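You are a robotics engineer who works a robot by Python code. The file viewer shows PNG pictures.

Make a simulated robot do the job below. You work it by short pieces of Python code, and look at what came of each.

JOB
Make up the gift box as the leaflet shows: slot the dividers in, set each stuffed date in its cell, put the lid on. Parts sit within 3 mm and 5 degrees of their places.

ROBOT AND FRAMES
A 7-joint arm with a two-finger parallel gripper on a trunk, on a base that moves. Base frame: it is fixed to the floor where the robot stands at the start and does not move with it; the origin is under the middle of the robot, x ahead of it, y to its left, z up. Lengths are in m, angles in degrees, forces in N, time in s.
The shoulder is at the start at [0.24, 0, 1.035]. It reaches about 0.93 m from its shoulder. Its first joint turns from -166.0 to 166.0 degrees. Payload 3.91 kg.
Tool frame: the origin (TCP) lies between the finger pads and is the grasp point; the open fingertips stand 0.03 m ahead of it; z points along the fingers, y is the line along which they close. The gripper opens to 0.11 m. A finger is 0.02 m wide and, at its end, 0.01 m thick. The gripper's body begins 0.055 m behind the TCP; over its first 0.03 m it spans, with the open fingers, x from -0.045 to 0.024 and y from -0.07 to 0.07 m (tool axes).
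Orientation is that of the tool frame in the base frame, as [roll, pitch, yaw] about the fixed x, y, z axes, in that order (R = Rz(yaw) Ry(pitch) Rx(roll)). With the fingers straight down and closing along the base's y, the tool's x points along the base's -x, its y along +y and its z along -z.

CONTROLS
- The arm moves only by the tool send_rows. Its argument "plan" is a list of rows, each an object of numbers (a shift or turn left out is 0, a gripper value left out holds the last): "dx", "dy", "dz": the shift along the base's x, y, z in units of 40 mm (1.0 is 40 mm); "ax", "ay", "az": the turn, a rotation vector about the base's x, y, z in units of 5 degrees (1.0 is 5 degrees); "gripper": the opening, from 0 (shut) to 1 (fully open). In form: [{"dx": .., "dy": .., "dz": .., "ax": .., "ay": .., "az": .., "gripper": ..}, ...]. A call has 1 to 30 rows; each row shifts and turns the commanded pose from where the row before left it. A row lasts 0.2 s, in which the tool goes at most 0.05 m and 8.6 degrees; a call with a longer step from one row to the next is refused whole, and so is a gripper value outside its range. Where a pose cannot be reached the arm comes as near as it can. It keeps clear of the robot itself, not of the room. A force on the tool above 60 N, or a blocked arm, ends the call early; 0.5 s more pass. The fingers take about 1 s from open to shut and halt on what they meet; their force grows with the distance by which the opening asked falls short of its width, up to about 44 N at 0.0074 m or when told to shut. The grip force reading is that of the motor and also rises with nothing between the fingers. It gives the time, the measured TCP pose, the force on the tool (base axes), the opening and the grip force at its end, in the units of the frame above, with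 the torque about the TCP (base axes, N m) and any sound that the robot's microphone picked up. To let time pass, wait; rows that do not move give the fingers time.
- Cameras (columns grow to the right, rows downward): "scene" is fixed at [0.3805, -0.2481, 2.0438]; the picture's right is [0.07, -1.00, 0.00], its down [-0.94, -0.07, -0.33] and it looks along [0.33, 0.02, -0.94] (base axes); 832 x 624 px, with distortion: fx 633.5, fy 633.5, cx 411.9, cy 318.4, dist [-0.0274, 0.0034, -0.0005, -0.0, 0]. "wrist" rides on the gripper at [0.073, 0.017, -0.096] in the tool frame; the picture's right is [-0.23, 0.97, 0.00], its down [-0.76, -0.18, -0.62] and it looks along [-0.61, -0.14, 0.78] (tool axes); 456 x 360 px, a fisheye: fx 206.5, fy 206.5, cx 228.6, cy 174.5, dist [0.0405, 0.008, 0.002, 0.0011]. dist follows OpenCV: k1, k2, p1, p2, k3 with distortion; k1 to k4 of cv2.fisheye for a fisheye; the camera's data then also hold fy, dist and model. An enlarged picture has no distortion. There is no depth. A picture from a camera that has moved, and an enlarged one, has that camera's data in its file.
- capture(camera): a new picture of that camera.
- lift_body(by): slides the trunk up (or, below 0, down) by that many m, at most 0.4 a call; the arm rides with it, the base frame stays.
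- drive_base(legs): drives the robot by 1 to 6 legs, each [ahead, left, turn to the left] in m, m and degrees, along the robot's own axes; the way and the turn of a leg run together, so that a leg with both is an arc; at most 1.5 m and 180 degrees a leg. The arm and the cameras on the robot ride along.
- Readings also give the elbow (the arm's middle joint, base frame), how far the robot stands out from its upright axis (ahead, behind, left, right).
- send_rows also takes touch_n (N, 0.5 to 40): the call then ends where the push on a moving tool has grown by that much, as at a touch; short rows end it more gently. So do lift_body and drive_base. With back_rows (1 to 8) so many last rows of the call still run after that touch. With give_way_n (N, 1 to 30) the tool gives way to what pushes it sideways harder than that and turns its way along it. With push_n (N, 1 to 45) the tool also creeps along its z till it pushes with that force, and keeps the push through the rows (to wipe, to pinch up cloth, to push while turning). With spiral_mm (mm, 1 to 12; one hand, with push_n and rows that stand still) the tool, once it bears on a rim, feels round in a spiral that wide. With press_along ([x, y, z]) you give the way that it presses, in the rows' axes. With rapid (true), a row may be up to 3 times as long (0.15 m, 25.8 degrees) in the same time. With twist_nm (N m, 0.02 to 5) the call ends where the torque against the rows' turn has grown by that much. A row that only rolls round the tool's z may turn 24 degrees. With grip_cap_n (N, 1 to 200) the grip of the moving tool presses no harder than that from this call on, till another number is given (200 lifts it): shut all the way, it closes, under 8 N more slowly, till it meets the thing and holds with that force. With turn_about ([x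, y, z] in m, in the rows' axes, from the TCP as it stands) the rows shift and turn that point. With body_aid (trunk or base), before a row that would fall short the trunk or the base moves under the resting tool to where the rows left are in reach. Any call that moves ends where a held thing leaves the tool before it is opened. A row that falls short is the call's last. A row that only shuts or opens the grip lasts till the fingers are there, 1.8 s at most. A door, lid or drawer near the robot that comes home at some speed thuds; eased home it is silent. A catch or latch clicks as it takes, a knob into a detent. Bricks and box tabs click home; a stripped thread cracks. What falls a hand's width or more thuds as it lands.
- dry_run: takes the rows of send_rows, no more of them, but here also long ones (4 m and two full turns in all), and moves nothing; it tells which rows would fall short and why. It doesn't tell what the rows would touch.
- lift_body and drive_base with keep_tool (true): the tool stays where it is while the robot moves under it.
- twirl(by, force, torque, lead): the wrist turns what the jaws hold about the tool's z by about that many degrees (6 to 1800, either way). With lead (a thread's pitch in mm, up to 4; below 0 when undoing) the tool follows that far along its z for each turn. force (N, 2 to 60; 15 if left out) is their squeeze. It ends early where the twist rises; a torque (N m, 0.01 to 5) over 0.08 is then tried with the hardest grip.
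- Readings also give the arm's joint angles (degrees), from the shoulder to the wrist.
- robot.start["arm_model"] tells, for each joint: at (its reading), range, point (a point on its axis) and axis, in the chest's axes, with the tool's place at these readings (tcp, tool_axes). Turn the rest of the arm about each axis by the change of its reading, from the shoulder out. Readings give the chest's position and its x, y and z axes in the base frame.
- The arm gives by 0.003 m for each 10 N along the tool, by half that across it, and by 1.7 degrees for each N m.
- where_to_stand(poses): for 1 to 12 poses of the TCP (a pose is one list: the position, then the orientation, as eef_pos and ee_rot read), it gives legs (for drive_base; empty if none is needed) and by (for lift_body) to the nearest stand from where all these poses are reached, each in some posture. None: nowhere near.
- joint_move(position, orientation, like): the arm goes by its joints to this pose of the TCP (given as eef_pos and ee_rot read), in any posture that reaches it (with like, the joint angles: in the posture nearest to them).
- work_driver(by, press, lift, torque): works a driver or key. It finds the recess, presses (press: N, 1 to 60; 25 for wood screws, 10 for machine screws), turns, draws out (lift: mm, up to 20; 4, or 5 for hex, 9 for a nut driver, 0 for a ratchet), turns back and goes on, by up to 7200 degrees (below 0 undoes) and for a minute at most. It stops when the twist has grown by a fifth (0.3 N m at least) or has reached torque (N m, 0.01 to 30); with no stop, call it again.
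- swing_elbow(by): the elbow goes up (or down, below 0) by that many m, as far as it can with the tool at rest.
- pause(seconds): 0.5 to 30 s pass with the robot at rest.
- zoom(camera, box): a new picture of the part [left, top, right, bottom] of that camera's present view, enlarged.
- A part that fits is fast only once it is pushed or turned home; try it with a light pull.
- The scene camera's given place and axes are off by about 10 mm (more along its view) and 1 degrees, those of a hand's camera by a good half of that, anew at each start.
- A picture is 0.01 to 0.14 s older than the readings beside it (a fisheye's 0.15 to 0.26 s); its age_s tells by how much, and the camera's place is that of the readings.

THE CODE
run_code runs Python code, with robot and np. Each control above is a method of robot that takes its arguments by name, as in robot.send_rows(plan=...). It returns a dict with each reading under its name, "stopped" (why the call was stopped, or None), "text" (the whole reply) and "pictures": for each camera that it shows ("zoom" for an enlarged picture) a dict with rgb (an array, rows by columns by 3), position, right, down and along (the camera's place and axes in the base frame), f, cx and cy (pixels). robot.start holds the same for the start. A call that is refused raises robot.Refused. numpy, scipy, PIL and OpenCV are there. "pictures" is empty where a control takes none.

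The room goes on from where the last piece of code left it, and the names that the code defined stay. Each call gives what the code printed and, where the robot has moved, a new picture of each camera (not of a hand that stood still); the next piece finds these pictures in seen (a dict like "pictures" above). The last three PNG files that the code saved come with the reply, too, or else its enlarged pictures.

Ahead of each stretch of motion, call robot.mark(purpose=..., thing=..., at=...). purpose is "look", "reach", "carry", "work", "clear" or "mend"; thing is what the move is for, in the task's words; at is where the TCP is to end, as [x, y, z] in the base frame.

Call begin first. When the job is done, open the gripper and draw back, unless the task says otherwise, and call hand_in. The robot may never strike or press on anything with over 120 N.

Request:
begin()

```text
The code runs in /workdir/runs/start0.
time_s: 0.0
eef_pos: [0.4746, -0.2466, 1.1451]
ee_rot: [180.0, 0.0, 180.0]
force: [-0.3, 0.0, 1.0]
moment: [-0.02, -0.01, -0.01]
opening: 0.11
grip_force: 0.1
joint angles: [-14.9, 110.0, 51.2, 111.3, 54.0, 115.1, 68.1]
elbow: [0.568, 0.0588, 1.1801]
trunk travel left (down, up): [-0.55, 0.132]
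robot x, y, heading: [-0.0008, 0.0006, 0.0]
stands out: [0.641, 0.34, 0.34, 0.34]
chest position: [0.14, 0.0005, 1.0342]
chest axes: [[1.0, 0.0, 0.0], [0.0, 1.0, 0.0], [0.0, 0.0, 1.0]]
at 0 s; pictures: scene, wrist
```

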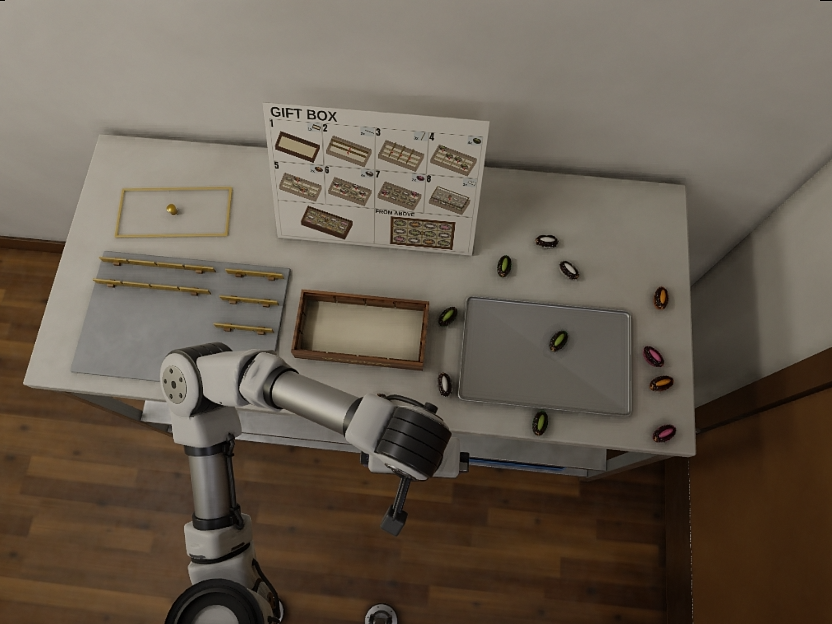

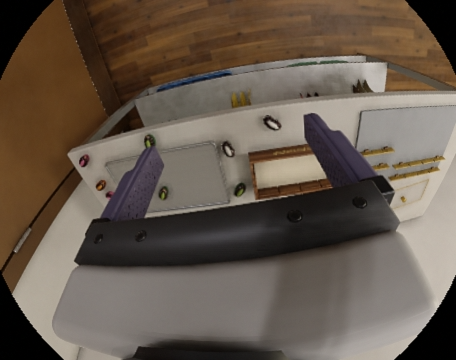

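```python
from PIL import Image
import pickle
print(robot.start.keys())
print(robot.start['arm_model'])
def Z(cam,box,name):
    r=robot.zoom(camera=cam,box=box)
    p=r['pictures']['zoom']
    Image.fromarray(p['rgb']).save(name)
    return p
p=Z('scene',[255,95,495,265],'leaf.png')
print({k:v for k,v in p.items() if k!='rgb'},p['rgb'].shape)
p1=Z('scene',[265,115,385,205],'leaf1.png')
p2=Z('scene',[370,120,490,210],'leaf2.png')
print({k:v for k,v in robot.start['pictures']['scene'].items() if k!='rgb'})
print({k:v for k,v in robot.start['pictures']['wrist'].items() if k!='rgb'})
```

```text
dict_keys(['stopped', 'text', 'time_s', 'eef_pos', 'ee_rot', 'force', 'moment', 'opening', 'grip_force', 'joint angles', 'elbow', 'trunk travel left (down, up)', 'robot x, y, heading', 'stands out', 'chest position', 'chest axes', 'pictures', 'arm_model'])
{'at': [-14.87, 109.96, 51.17, 111.35, 53.97, 115.12, 68.12], 'range': [[-164.0, 164.0], [-66.0, 124.0], [-147.0, 147.0], [2.0, 147.0], [-164.0, 164.0], [-115.0, 115.0], [-172.0, 172.0]], 'point': [[0.1, 0.0, 0.1], [0.1, 0.0, 0.0], [0.1981, 0.026, 0.0369], [0.4268, 0.0583, 0.1437], [0.4177, -0.0409, 0.2114], [0.3352, -0.2466, 0.3153], [0.3352, -0.2466, 0.2453]], 'axis': [[0.0, 0.0, -1.0], [0.2566, -0.9665, 0.0], [0.9085, 0.2412, 0.3413], [0.4179, -0.5378, -0.7323], [-0.3372, -0.8402, 0.4246], [0.928, -0.3725, -0.0001], [-0.0002, -0.0001, -1.0]], 'slides': [False, False, False, False, False, False, False], 'tcp': [0.3352, -0.2466, 0.1103], 'tool_axes': [[-1.0, -0.0003, 0.0002], [-0.0003, 1.0, -0.0001], [-0.0002, -0.0001, -1.0]]}
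{'position': array([ 0.3805, -0.2481,  2.0438]), 'right': array([ 0.0699, -0.9976,  0.    ]), 'down': array([-0.941 , -0.066 , -0.3319]), 'along': array([ 0.3311,  0.0232, -0.9433]), 'f': 2186.6, 'cx': 544.1, 'cy': 792.9, 'age_s': 0.05} (627, 832, 3)
{'position': array([ 0.3805, -0.2481,  2.0438]), 'right': array([ 0.0699, -0.9976,  0.    ]), 'down': array([-0.941 , -0.066 , -0.3319]), 'along': array([ 0.3311,  0.0232, -0.9433]), 'f': 633.5, 'cx': 411.9, 'cy': 318.4, 'fy': 633.5, 'dist': array([-0.0274,  0.0034, -0.0005, -0.    ,  0.    ]), 'model': 'radial', 'age_s': 0.05}
{'position': array([ 0.4026, -0.2298,  1.2411]), 'right': array([ 2.283e-01,  9.736e-01, -3.000e-04]), 'down': array([ 0.7611, -0.1783,  0.6236]), 'along': array([ 0.6071, -0.1426, -0.7817]), 'f': 206.5, 'cx': 228.6, 'cy': 174.5, 'fy': 206.5, 'dist': array([0.0405, 0.008 , 0.002 , 0.0011]), 'model': 'fisheye', 'age_s': 0.212}
at 0 s; pictures: leaf.png, leaf1.png, leaf2.png
```

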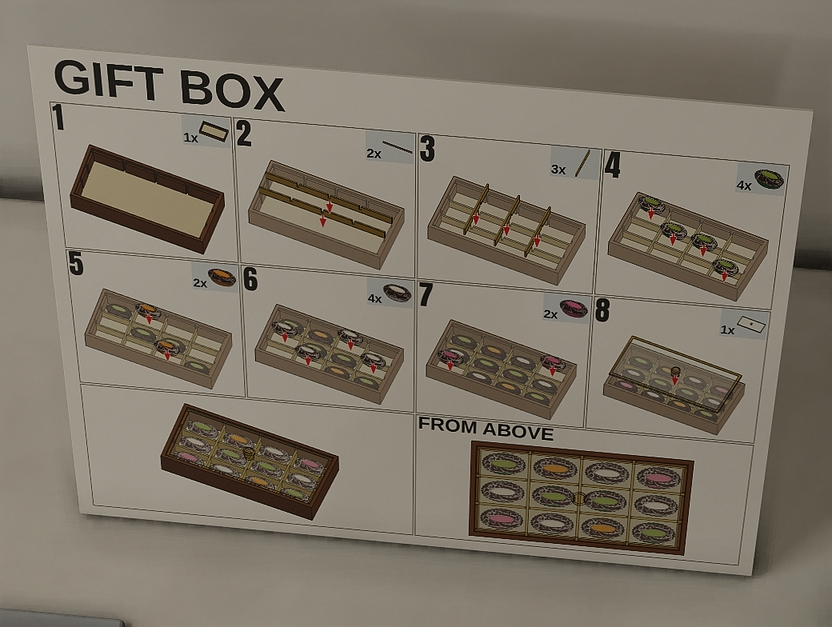

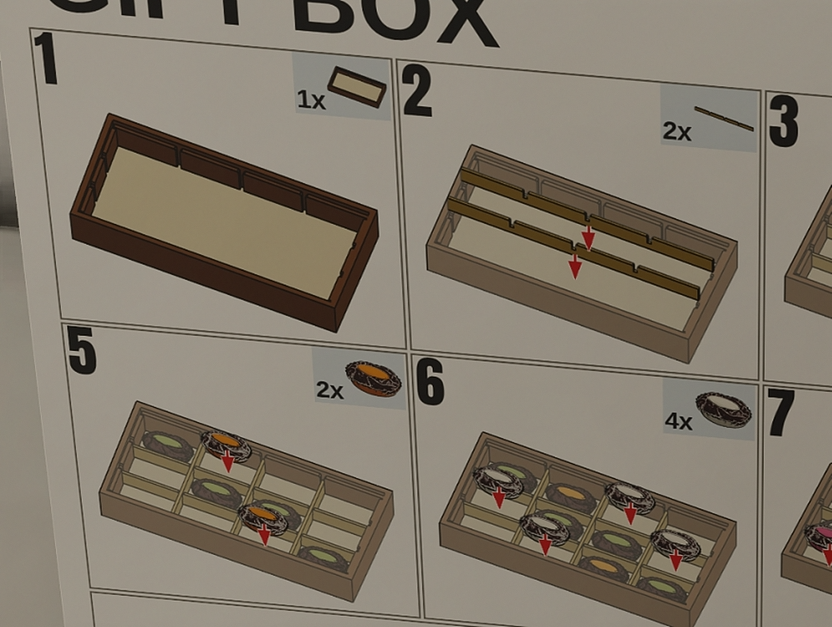

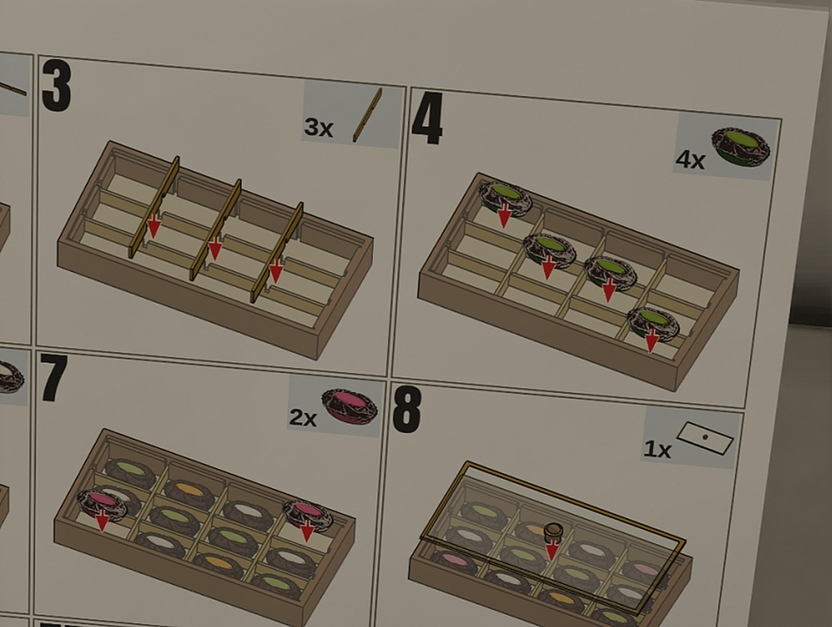

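```python
p=Z('scene',[375,195,475,260],'a.png')
pb=Z('scene',[285,275,435,385],'b.png')
pd=Z('scene',[85,235,300,360],'c.png')
```

```text
at 0 s; pictures: a.png, b.png, c.png
```

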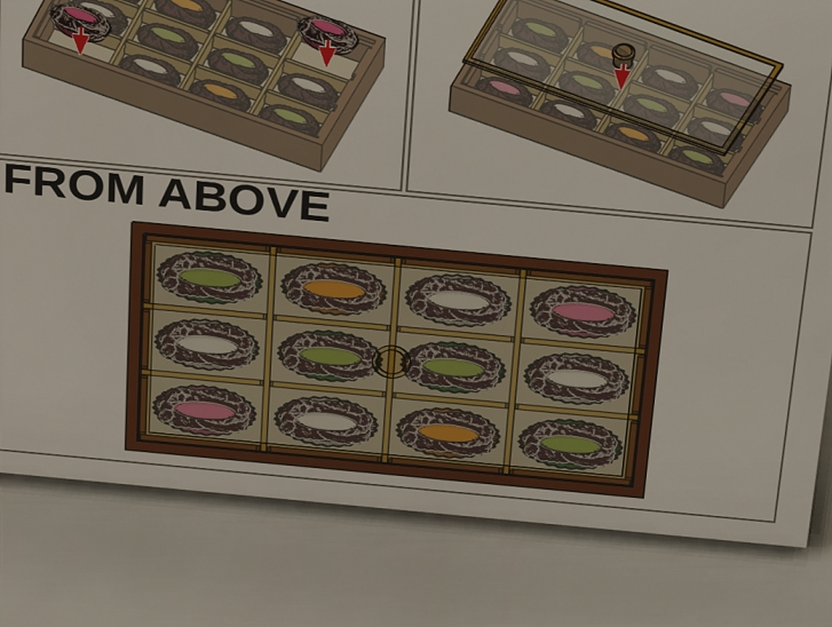

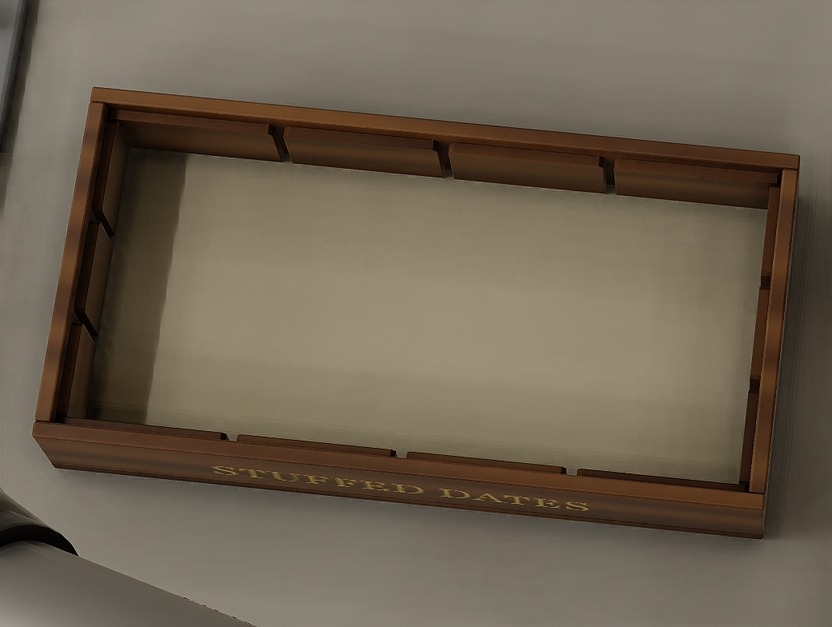

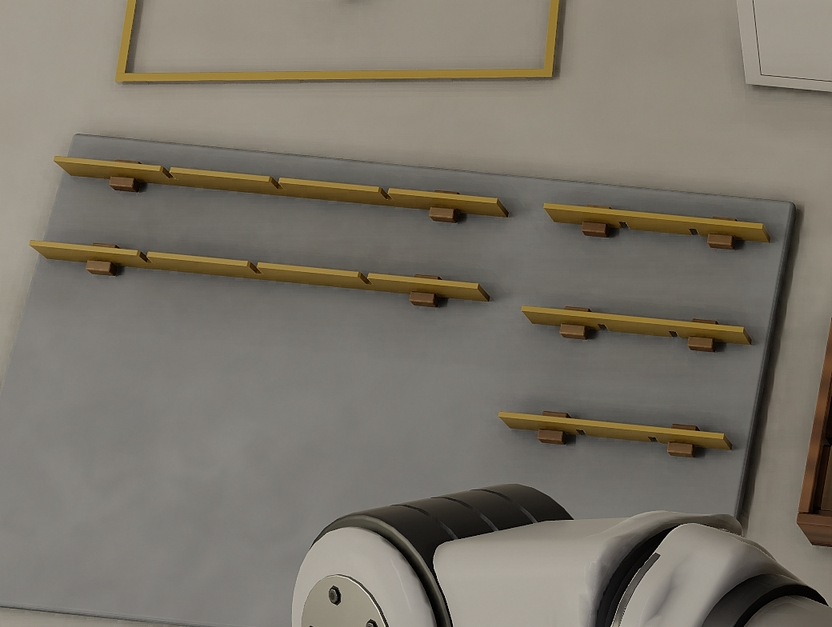

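```python
pl=Z('scene',[105,160,245,265],'a.png')
p=Z('scene',[485,215,605,305],'b.png')
p=Z('wrist',[200,90,400,240],'c.png')
```

```text
at 0 s; pictures: a.png, b.png, c.png
```

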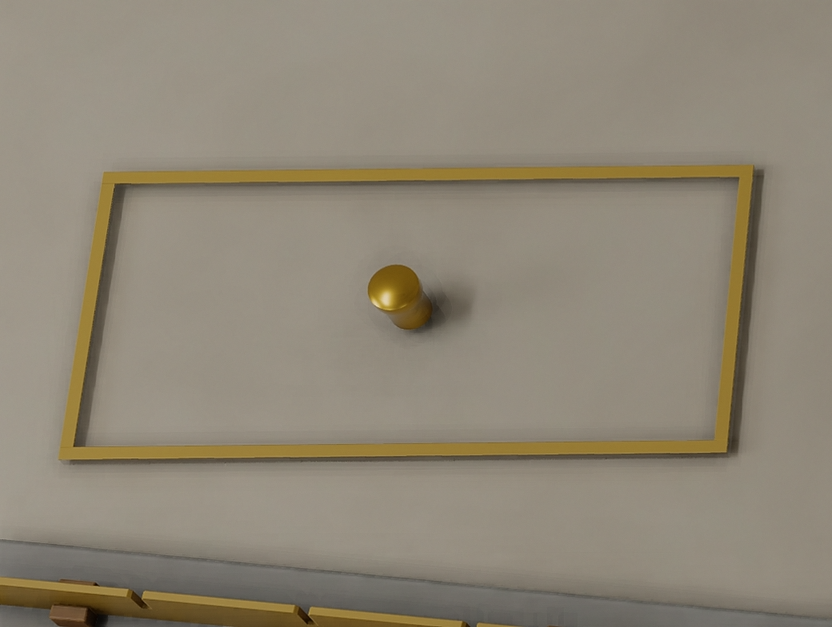

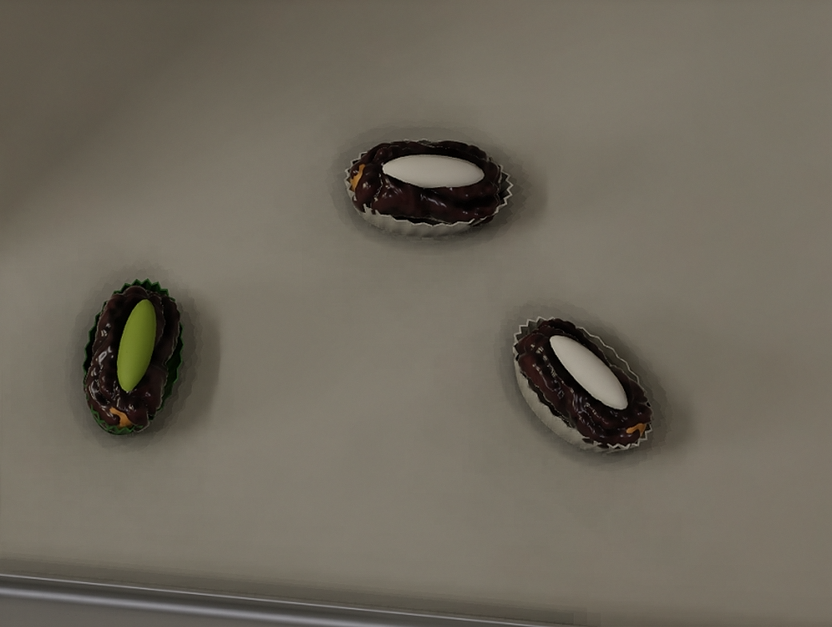

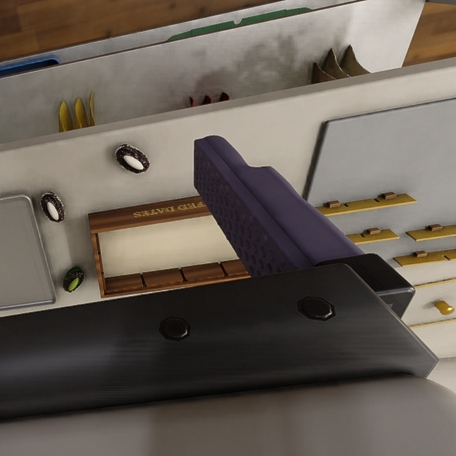

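```python
p=Z('scene',[285,283,365,363],'a.png')
p=Z('scene',[370,290,440,375],'b.png')
p=Z('scene',[200,255,300,345],'c.png')
```

```text
at 0 s; pictures: a.png, b.png, c.png
```

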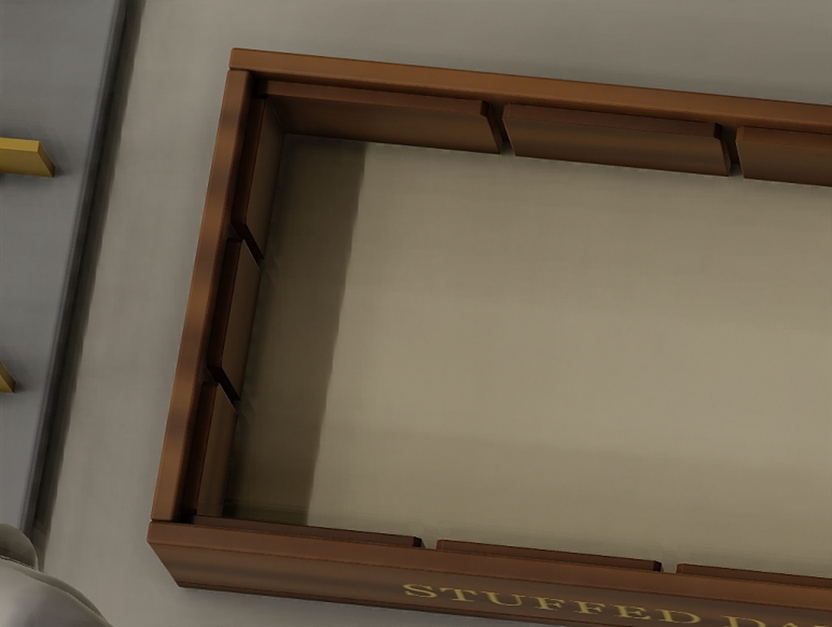

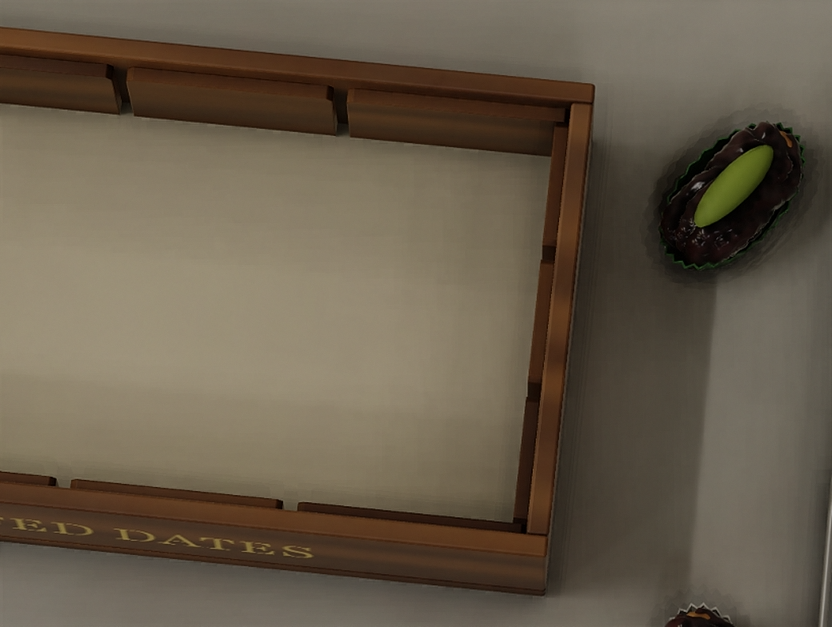

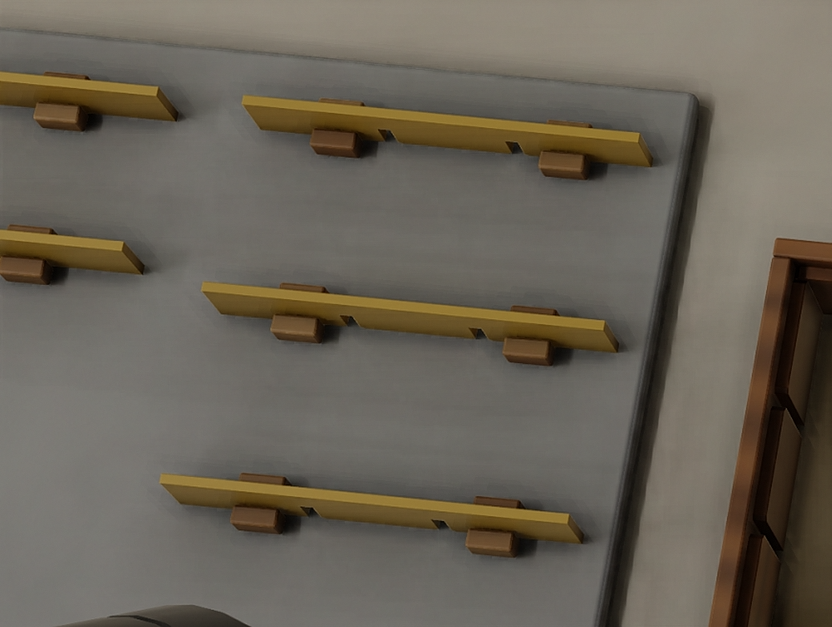

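```python
import cv2
from scipy.spatial.transform import Rotation as Rot
from scipy.optimize import least_squares
np.set_printoptions(precision=4,suppress=True,linewidth=150)
def camR(p): return np.stack([p['right'],p['down'],p['along']],1)
def Kmat(p): return np.array([[p['f'],0,p['cx']],[0,p.get('fy',p['f']),p['cy']],[0,0,1.]])
def raycam(p,uv):
    uv=np.array(uv,float).reshape(-1,1,2)
    m=p.get('model')
    if m=='fisheye':
        n=cv2.fisheye.undistortPoints(uv,Kmat(p),np.array(p['dist'],float))
    elif m=='radial':
        n=cv2.undistortPoints(uv,Kmat(p),np.array(p['dist'],float))
    else:
        n=(uv-[p['cx'],p['cy']])/p['f']
    n=n.reshape(-1,2)
    d=np.c_[n,np.ones(len(n))]
    return d/np.linalg.norm(d,axis=1,keepdims=True)
def ray(p,uv): return raycam(p,uv)@camR(p).T
def onz(p,uv,z):
    d=ray(p,uv); o=np.array(p['position'])
    return o+d*((z-o[2])/d[:,2])[:,None]
def proj(p,X):
    X=np.array(X,float).reshape(-1,3)
    c=(X-p['position'])@camR(p)
    m=p.get('model')
    if m=='fisheye':
        r=np.hypot(c[:,0],c[:,1]); th=np.arctan2(r,c[:,2]); k=p['dist']
        td=th*(1+k[0]*th**2+k[1]*th**4+k[2]*th**6+k[3]*th**8)
        n=c[:,:2]*(td/np.maximum(r,1e-12))[:,None]
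    elif m=='radial':
        n=c[:,:2]/c[:,2:]; r2=(n**2).sum(1); k1,k2,p1,p2,k3=p['dist']
        x,y=n.T; g=1+k1*r2+k2*r2**2+k3*r2**3
        n=np.c_[x*g+2*p1*x*y+p2*(r2+2*x*x),y*g+p1*(r2+2*y*y)+2*p2*x*y]
    else: n=c[:,:2]/c[:,2:]
    return n*p['f']+[p['cx'],p['cy']]
def tri(obs):
    A=np.zeros((3,3));b=np.zeros(3)
    for p,uv in obs:
        d=ray(p,uv)[0];M=np.eye(3)-np.outer(d,d);A+=M;b+=M@p['position']
    X=np.linalg.solve(A,b)
    return X,[float(np.linalg.norm(np.cross(X-p['position'],ray(p,uv)[0]))) for p,uv in obs]
S0=robot.start['pictures']['scene'];W0=robot.start['pictures']['wrist']
for s,w in [((445,384),(229,149)),((448,316),(240,190)),((559,340),(164,193)),((540,422),(150,141)),((664,433),(84,160)),((661,383),(101,185)),((695,456),(68,151)),((171,209),(404,199))]:
    print(tri([(S0,s),(W0,w)]))
pw=Z('wrist',[220,110,340,210],'a.png')
print({k:v for k,v in pw.items() if k!='rgb'})
pw2=Z('wrist',[340,110,456,220],'b.png')
```

```text
(array([ 0.6925, -0.296 ,  0.7565]), [0.0008420663386635972, 0.0008421482220020139])
(array([ 0.8387, -0.2944,  0.7682]), [0.0011549408523288916, 0.0011549802712295411])
(array([ 0.7969, -0.5328,  0.7725]), [0.004906355111147406, 0.004906310927385492])
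(array([ 0.6184, -0.4965,  0.7619]), [0.00883389934951502, 0.008833778285709477])
(array([ 0.6083, -0.7384,  0.7817]), [0.008756992134227055, 0.008756894337786331])
(array([ 0.7126, -0.7393,  0.7812]), [0.0074224659218278905, 0.007422396848070666])
(array([ 0.5692, -0.8058,  0.7606]), [0.009323092344670521, 0.009322976795133536])
(array([1.0365, 0.3422, 0.7943]), [0.005207374408107709, 0.005207335122237293])
{'position': array([ 0.4026, -0.2298,  1.2411]), 'right': array([ 0.2283,  0.9736, -0.0003]), 'down': array([ 0.7611, -0.1783,  0.6236]), 'along': array([ 0.6071, -0.1426, -0.7817]), 'f': 699.1, 'cx': 29.8, 'cy': 284.7, 'age_s': 0.212}
at 0 s; pictures: a.png, b.png
```

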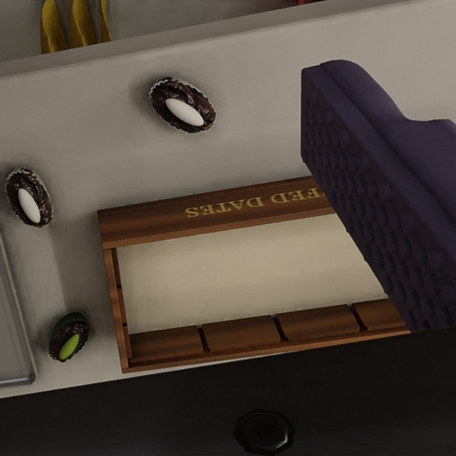

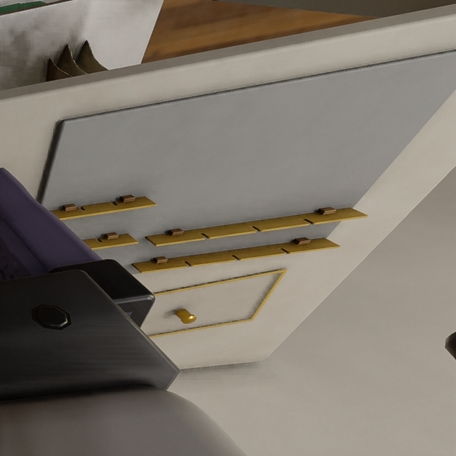

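```python
zt=0.75
print('box rim')
for z in (0.785,0.79,0.795):
    X=onz(pb,[(92,87),(800,156),(765,508),(33,435)],z);print(z,X.mean(0),np.linalg.norm(X-np.roll(X,1,0),axis=1))
print(X)
print('box bottom',onz(pb,[(55,468),(763,539)],zt))
print('lid',onz(pl,[(104,172),(754,165),(727,452),(59,459)],zt+.004), onz(pl,[(411,311)],zt+.004))
print('long',onz(pd,[(55,159),(498,201),(30,243),(480,285)],zt+.025))
print('long bot',onz(pd,[(72,176),(508,217),(47,259),(490,301)],zt+.005))
print('short',onz(pd,[(544,206),(763,226),(522,309),(744,329),(499,414),(724,436)],zt+.025))
print('short bot',onz(pd,[(553,222),(770,242),(531,324),(751,345),(508,429),(732,450)],zt+.005))
print('table',onz(S0,[(24,385),(100,135),(686,185),(695,456)],zt))
print('dates',onz(S0,[(504,265),(448,316),(559,340),(540,422),(546,241),(569,270),(445,384),(661,297),(661,383),(653,356),(664,433)],zt+.02))
print(onz(W0,[(272,123)],zt+.02))
print('leaflet',onz(S0,[(277,238),(472,255)],zt))
```

```text
box rim
0.785 [ 0.7971 -0.1117  0.785 ] [0.1407 0.275  0.1404 0.2746]
0.79 [ 0.7955 -0.1123  0.79  ] [0.1402 0.2739 0.1398 0.2736]
0.795 [ 0.7938 -0.1128  0.795 ] [0.1396 0.2728 0.1393 0.2725]
[[ 0.8681  0.0214  0.795 ]
 [ 0.8589 -0.2513  0.795 ]
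 [ 0.7197 -0.2469  0.795 ]
 [ 0.7286  0.0254  0.795 ]]
box bottom [[ 0.7287  0.0252  0.75  ]
 [ 0.7197 -0.2469  0.75  ]]
lid [[1.1074 0.483  0.754 ]
 [1.1286 0.2259 0.754 ]
 [1.0022 0.2154 0.754 ]
 [0.9812 0.4722 0.754 ]] [[1.0544 0.3492 0.754 ]]
long [[0.92   0.4838 0.775 ]
 [0.9117 0.2254 0.775 ]
 [0.8674 0.4857 0.775 ]
 [0.8599 0.2266 0.775 ]]
long bot [[0.9185 0.4829 0.755 ]
 [0.9105 0.2254 0.755 ]
 [0.866  0.4851 0.755 ]
 [0.8581 0.2266 0.755 ]]
short [[0.9105 0.1987 0.775 ]
 [0.9069 0.0725 0.775 ]
 [0.8472 0.2005 0.775 ]
 [0.8439 0.0744 0.775 ]
 [0.7845 0.2025 0.775 ]
 [0.7805 0.0766 0.775 ]]
short bot [[0.9092 0.1989 0.755 ]
 [0.9055 0.0721 0.755 ]
 [0.8458 0.2009 0.755 ]
 [0.8419 0.0742 0.755 ]
 [0.7825 0.2031 0.755 ]
 [0.7789 0.076  0.755 ]]
table [[ 0.6286  0.5893  0.75  ]
 [ 1.2532  0.5739  0.75  ]
 [ 1.2115 -0.8366  0.75  ]
 [ 0.58   -0.8086  0.75  ]]
dates [[ 0.9659 -0.41    0.77  ]
 [ 0.8384 -0.2933  0.77  ]
 [ 0.8011 -0.5297  0.77  ]
 [ 0.6244 -0.4904  0.77  ]
 [ 1.0311 -0.5024  0.77  ]
 [ 0.964  -0.5528  0.77  ]
 [ 0.6896 -0.2947  0.77  ]
 [ 0.9142 -0.7517  0.77  ]
 [ 0.7223 -0.7403  0.77  ]
 [ 0.7795 -0.7268  0.77  ]
 [ 0.6189 -0.7404  0.77  ]]
[[ 0.6329 -0.1726  0.77  ]]
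leaflet [[ 1.0062  0.1027  0.75  ]
 [ 0.9946 -0.3403  0.75  ]]
at 0 s; pictures: none, as the robot has not moved
```

```python
import time
def P(x,y,z,yaw): return [x,y,z,180,0,yaw]
for yaw in (90,-90):
    print(yaw,robot.where_to_stand(poses=[P(.915,.355,.8,yaw),P(.864,.355,.8,yaw),P(.91,.135,.8,yaw),P(.78,.14,.8,yaw),P(.81,-.11,.8,yaw),P(.77,-.11,.8,yaw),P(.79,-.05,.8,180),P(.79,-.18,.8,180),P(.915,.355,.92,yaw)])['text'])
    print(yaw,robot.where_to_stand(poses=[P(1.054,.35,.8,yaw),P(.79,-.11,.85,yaw)])['text'])
    print(yaw,robot.where_to_stand(poses=[P(1.03,-.5,.8,yaw),P(.914,-.75,.8,yaw),P(.62,-.74,.8,yaw),P(.63,-.17,.8,yaw),P(.83,-.02,.8,yaw),P(.75,-.2,.8,yaw)])['text'])
t=time.time()
def mosaic(cam,box,step=(130,96),F=None):
    # stitch enlarged pictures into one undistorted picture
    tiles=[]
    xs=np.arange(box[0],box[2]-10,step[0]-12);ys=np.arange(box[1],box[3]-10,step[1]-12)
    W,H=(832,624) if cam=='scene' else (456,360)
    for y in ys:
        for x in xs:
            x0=min(x,W-step[0]);y0=min(y,H-step[1])
            tiles.append(robot.zoom(camera=cam,box=[int(x0),int(y0),int(x0+step[0]),int(y0+step[1])])['pictures']['zoom'])
    return tiles
T0=mosaic('scene',[60,150,700,460])
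print(len(T0),time.time()-t,[(q['f'],q['cx'],q['cy']) for q in T0[:3]])
Image.fromarray(T0[7]['rgb']).save('a.png')
```

```text
90 legs: [[0.15, 0.15, 0.0]]
by: 0.0
90 legs: [[0.225, 0.3, 0.0]]
by: 0.0
90 legs: [[0.225, -0.375, 0.0]]
by: -0.1
-90 legs: [[0.15, 0.15, 0.0]]
by: 0.0
-90 legs: [[0.225, 0.3, 0.0]]
by: 0.0
-90 legs: [[0.225, -0.375, 0.0]]
by: -0.1
24 19.233633518218994 [(3973.0, 2228.8, 1074.3), (4018.1, 1491.7, 1080.1), (4043.5, 741.8, 1083.3)]
at 0 s; pictures: scene, wrist, a.png
```

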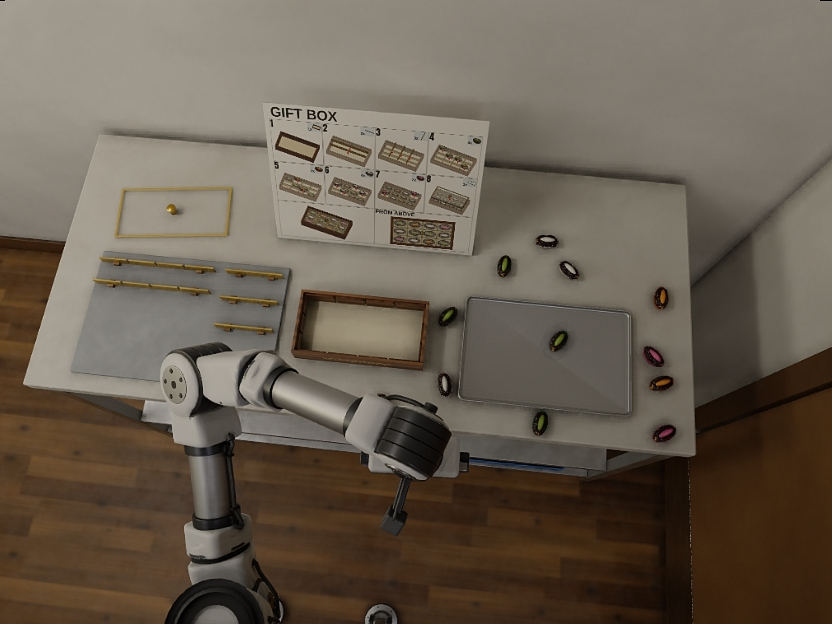

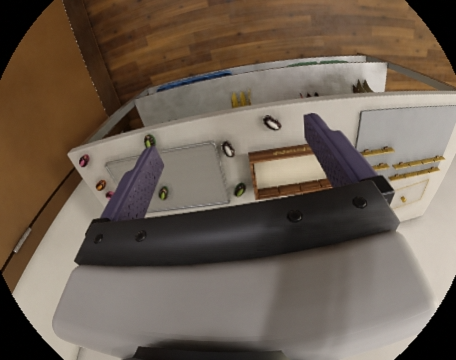

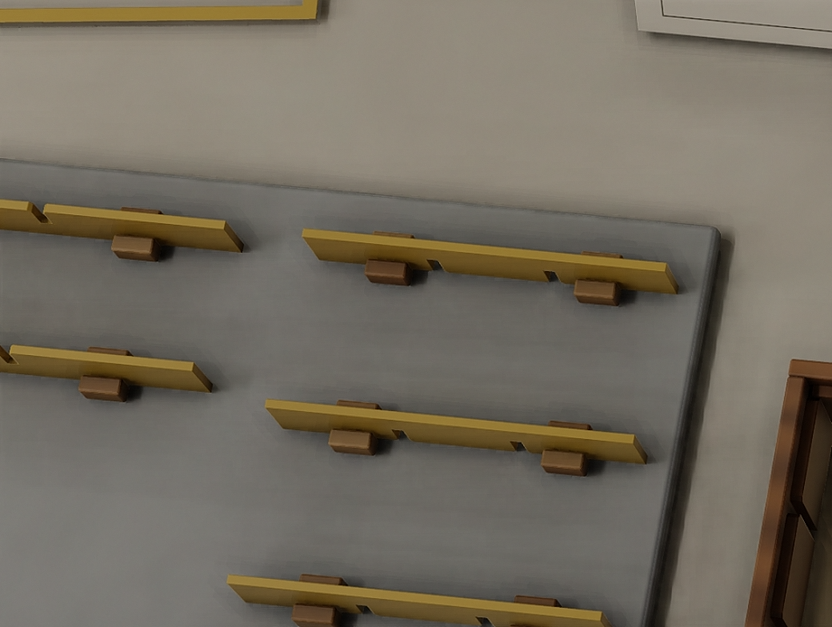

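```python
def stitch(tiles,F):
    b=np.array([[(0-t['cx'])/t['f'],(0-t['cy'])/t['f'],(t['rgb'].shape[1]-1-t['cx'])/t['f'],(t['rgb'].shape[0]-1-t['cy'])/t['f']] for t in tiles])
    x0,y0=b[:,:2].min(0);x1,y1=b[:,2:].max(0)
    W=int((x1-x0)*F)+1;H=int((y1-y0)*F)+1;cx=-x0*F;cy=-y0*F
    acc=np.zeros((H,W,3),np.float32);w=np.zeros((H,W),np.float32)
    for t in tiles:
        s=F/t['f'];M=np.array([[s,0,cx-s*t['cx']],[0,s,cy-s*t['cy']]])
        h,ww=t['rgb'].shape[:2]
        m=np.minimum.outer(np.minimum(np.arange(h),np.arange(h)[::-1]),np.minimum(np.arange(ww),np.arange(ww)[::-1])).astype(np.float32).clip(0,40)
        mm=cv2.warpAffine(m,M,(W,H));acc+=cv2.warpAffine(t['rgb'].astype(np.float32),M,(W,H),borderMode=cv2.BORDER_REPLICATE)*mm[...,None];w+=mm
    o={k:tiles[0][k] for k in('position','right','down','along')}
    o.update(f=F,cx=cx,cy=cy,rgb=(acc/np.maximum(w,1e-6)[...,None]).clip(0,255).astype(np.uint8))
    return o
SM0=stitch(T0,3900.)
print(SM0['rgb'].shape)
AM=robot.start['arm_model']
q0=np.array(AM['at']);JP=np.array(AM['point']);JA=np.array(AM['axis']);JA/=np.linalg.norm(JA,axis=1,keepdims=True);JR=np.array(AM['range'])
def fk(q):
    R=np.eye(3);t=np.zeros(3);pts=[]
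    for i in range(7):
        pts.append(R@JP[i]+t)
        Ri=Rot.from_rotvec(JA[i]*np.radians(q[i]-q0[i])).as_matrix()
        t=R@(JP[i]-Ri@JP[i])+t;R=R@Ri
    return R@np.array(AM['tcp'])+t,R@np.array(AM['tool_axes']).T,np.array(pts)
def RY(yaw): return Rot.from_euler('xyz',[180,0,yaw],degrees=True).as_matrix()
def ik(p,R,chest,qi):
    def f(q):
        x,Rr,_=fk(q)
        return np.r_[(x+chest-p)*1000,Rot.from_matrix(Rr@R.T).as_rotvec()*300,(q-qi)*0.01,np.maximum(0,np.maximum(JR[:,0]+12-q,q-JR[:,1]+12))*0.05]
    s=least_squares(f,np.clip(qi,JR[:,0]+.1,JR[:,1]-.1),bounds=(JR[:,0],JR[:,1]))
    return s.x,np.linalg.norm(s.fun[:6])
def track(way,chest,q):
    for a,b in zip(way[:-1],way[1:]):
        a=np.array(a,float);b=np.array(b,float);em=0
        for s in np.linspace(0,1,7)[1:]:
            c=a+(b-a)*s;q,e=ik(c[:3],RY(c[3]),chest,q);em=max(em,e)
        print(b,q.round(0),round(em,1),(fk(q)[2][3]+chest).round(2))
    return q
for yaw in (90,270):
    ch=np.array([.14+.2,.12,1.034])
    print(yaw)
    track([[.4746+.2,-.2466+.12,1.145,180],[.8,0.0,.95,yaw],[.865,.355,.85,yaw],[.865,.355,.79,yaw],[.8,-.11,.86,yaw],[.8,-.11,.79,yaw],[.91,.135,.85,yaw],[.79,-.17,.85,180],[.79,-.17,.79,180]],ch,q0.copy())
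```

```text
(2182, 4481, 3)
90
[ 0.8   0.    0.95 90.  ] [-36.  83.  65. 128.  80. 115. 172.] 45.6 [0.75 0.31 1.01]
[ 0.865  0.355  0.85  90.   ] [-65. 124. 144. 123. 141.  18. 172.] 194.5 [0.59 0.4  1.21]
[ 0.865  0.355  0.79  90.   ] [-62. 124. 147. 124. 139.  19. 172.] 187.7 [0.61 0.39 1.21]
[ 0.8  -0.11  0.86 90.  ] [-25.  88.  84. 121.  90.  97. 172.] 146.5 [0.78 0.24 1.02]
[ 0.8  -0.11  0.79 90.  ] [-24.  99. 102. 121.  90.  76. 172.] 21.8 [0.78 0.24 1.08]
[ 0.91   0.135  0.85  90.   ] [-47. 124. 118. 131. 102.  49. 172.] 142.1 [0.67 0.33 1.22]
[  0.79  -0.17   0.85 180.  ] [-17.  95.  90. 113.  85.  88.  84.] 77.4 [0.79 0.19 1.07]
[  0.79  -0.17   0.79 180.  ] [-17.  91.  97. 113.  92.  83.  84.] 0.0 [0.8  0.19 1.04]
270
[  0.8    0.     0.95 270.  ] [-47. 109.  80. 124.  69.  88.  12.] 0.0 [0.69 0.35 1.16]
[  0.865   0.355   0.85  270.   ] [-82.  96.  92. 107.  84.  87.  66.] 0.0 [0.52 0.47 1.07]
[  0.865   0.355   0.79  270.   ] [-82.  92.  97. 107.  90.  82.  65.] 0.0 [0.53 0.47 1.04]
[  0.8   -0.11   0.86 270.  ] [-27.  98.  90. 119.  83.  86.  -1.] 0.0 [0.77 0.25 1.08]
[  0.8   -0.11   0.79 270.  ] [-26.  93.  98. 118.  91.  82.  -2.] 0.0 [0.78 0.25 1.05]
[  0.91    0.135   0.85  270.   ] [-57.  97.  92. 110.  84.  86.  37.] 0.0 [0.66 0.4  1.08]
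[  0.79  -0.17   0.85 180.  ] [-17.  95.  90. 113.  85.  88.  84.] 0.0 [0.79 0.19 1.07]
[  0.79  -0.17   0.79 180.  ] [-17.  91.  97. 113.  92.  83.  84.] 0.0 [0.8  0.19 1.04]
at 0 s; pictures: none, as the robot has not moved
```

```python
LOG=[]
def show(r):
    print('t',r['time_s'],'pos',r['eef_pos'],'rot',r['ee_rot'],'F',r['force'],'M',r['moment'],'open',r['opening'],'gf',r['grip_force'],'stop',r['stopped'])
    print('  q',r['joint angles'],'base',r['robot x, y, heading'],'chest',r['chest position'],{k:v for k,v in r.items() if 'sound' in k or 'hear' in k})
cur={}
def upd(r):
    global cur
    cur=r;LOG.append({k:v for k,v in r.items() if k!='pictures'});show(r);return r
VIEWS={}
def wview(name,box=[0,0,456,260],step=(110,110),F=900.):
    f=robot.capture(camera='wrist')['pictures']['wrist']
    VIEWS[name]=dict(fish=f,pos=np.array(cur['eef_pos']),rot=np.array(cur['ee_rot']),opening=cur['opening'],z={})
    return VIEWS[name]
cur=robot.start
v=wview('w0')
def wz(name,key,box):
    p=robot.zoom(camera='wrist',box=[int(b) for b in box])['pictures']['zoom'];VIEWS[name]['z'][key]=p;return p
# keep enlarged pictures of the start view for calibration
for i,b in enumerate([[60,120,160,220],[140,120,240,220],[215,105,315,205],[290,100,370,180],[350,100,450,215],[100,135,180,225]]): wz('w0',i,b)
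robot.mark(purpose='reach',thing='first long divider',at=[0.864,0.355,0.79])
r=upd(robot.drive_base(legs=[[0.2,0.12,0]]))
print(r['text'])
```

```text
t 1.6 pos [0.6817, -0.1267, 1.1437] rot [-179.9, -0.2, -179.9] F [0.3, 0.5, 1.0] M [-0.01, 0.05, 0.02] open 0.11 gf 0.1 stop None
  q [-14.9, 109.9, 51.2, 111.3, 54.0, 115.1, 68.1] base [0.2094, 0.1192, -0.1] chest [0.3466, 0.1206, 1.0338] {}
time_s: 1.6
eef_pos: [0.6817, -0.1267, 1.1437]
ee_rot: [-179.9, -0.2, -179.9]
force: [0.3, 0.5, 1.0]
moment: [-0.01, 0.05, 0.02]
opening: 0.11
grip_force: 0.1
joint angles: [-14.9, 109.9, 51.2, 111.3, 54.0, 115.1, 68.1]
elbow: [0.7749, 0.1766, 1.1764]
trunk travel left (down, up): [-0.55, 0.132]
robot x, y, heading: [0.2094, 0.1192, -0.1]
stands out: [0.643, 0.34, 0.34, 0.34]
chest position: [0.3466, 0.1206, 1.0338]
chest axes: [[1.0, 0.0, -0.0021], [0.0, 1.0, -0.0009], [0.0021, 0.0009, 1.0]]
at 2 s; pictures: scene, wrist, 051_zoom.png, 052_zoom.png, 053_zoom.png
```

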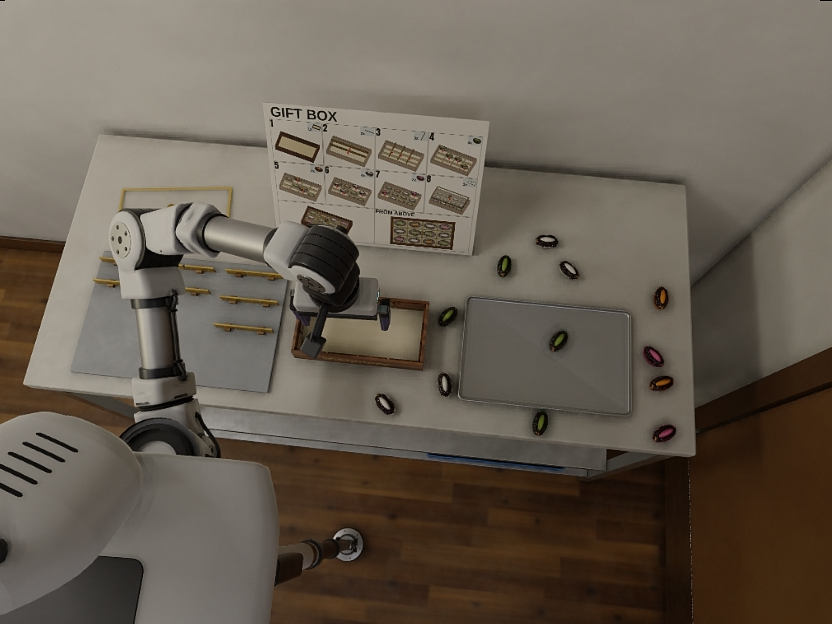

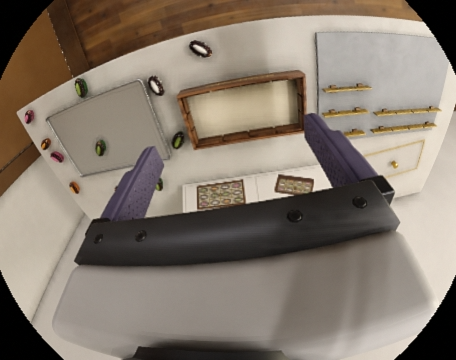

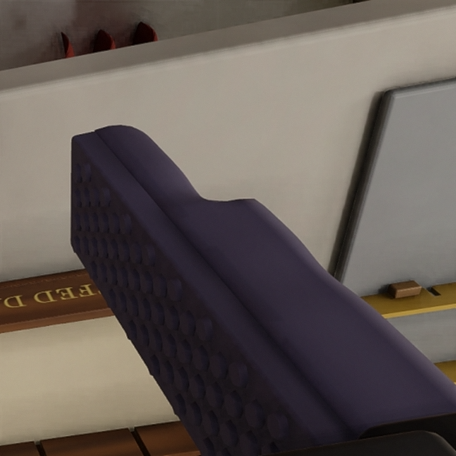

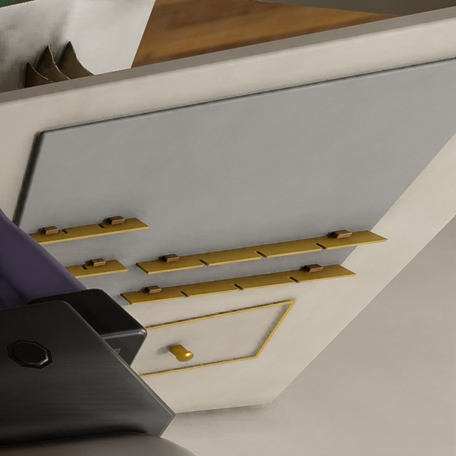

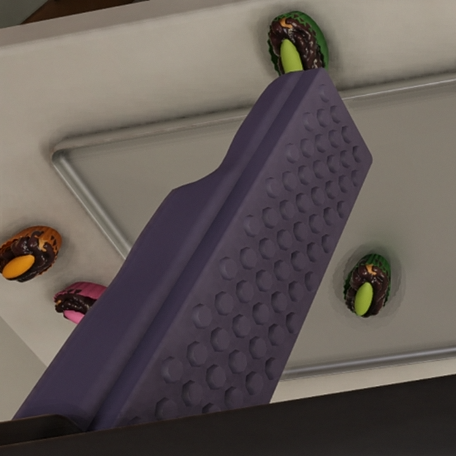

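```python
def wtiles(box,size=80,ov=8):
    xs=np.arange(box[0],box[2]-ov-1,size-ov);ys=np.arange(box[1],box[3]-ov-1,size-ov)
    out=[]
    for y in ys:
        for x in xs:
            x0=int(min(x,456-size));y0=int(min(y,360-size))
            try: out.append(robot.zoom(camera='wrist',box=[x0,y0,x0+size,y0+size])['pictures']['zoom'])
            except robot.Refused as e: print('ref',x0,y0,e)
    return out
r=robot.capture(camera='wrist');print(r['text'])
print({k:v for k,v in r['pictures']['wrist'].items() if k!='rgb'})
t=time.time()
tl=wtiles([10,20,446,200])
print(len(tl),time.time()-t,[(q['f'],q['cx'],q['cy']) for q in tl])
print(set(tuple(q['along']) for q in tl))
W1=stitch(tl,1100.)
print(W1['rgb'].shape)
Image.fromarray(cv2.resize(W1['rgb'],None,fx=1400/W1['rgb'].shape[1],fy=1400/W1['rgb'].shape[1],interpolation=cv2.INTER_AREA)).save('a.png')
pd12=robot.zoom(camera='scene',box=[330,360,460,456])['pictures']['zoom']
```

```text
taken
{'position': array([ 0.6109, -0.1105,  1.2403]), 'right': array([ 0.2273,  0.9738, -0.0022]), 'down': array([ 0.7629, -0.1767,  0.6218]), 'along': array([ 0.6051, -0.1431, -0.7832]), 'f': 206.5, 'cx': 228.6, 'cy': 174.5, 'fy': 206.5, 'dist': array([0.0405, 0.008 , 0.002 , 0.0011]), 'model': 'fisheye', 'age_s': 0.215}
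18 9.070225238800049 [(266.8, 572.0, 572.0), (650.4, 676.3, 707.6), (809.2, 398.4, 759.5), (804.1, 43.9, 757.6), (643.3, -230.1, 705.7), (267.2, -117.2, 572.8), (495.1, 839.0, 389.6), (830.2, 732.3, 439.2), (1073.6, 425.1, 468.6), (1069.1, 15.1, 468.5), (817.8, -284.7, 437.6), (482.7, -383.7, 387.7), (515.5, 855.0, 111.4), (852.5, 739.7, 77.8), (1096.7, 426.4, 58.0), (1090.5, 14.1, 58.3), (840.3, -292.5, 79.2), (502.6, -399.9, 112.9)]
{(np.float64(0.6051), np.float64(-0.1431), np.float64(-0.7832))}
(3108, 4714, 3)
at 2 s; pictures: a.png
```

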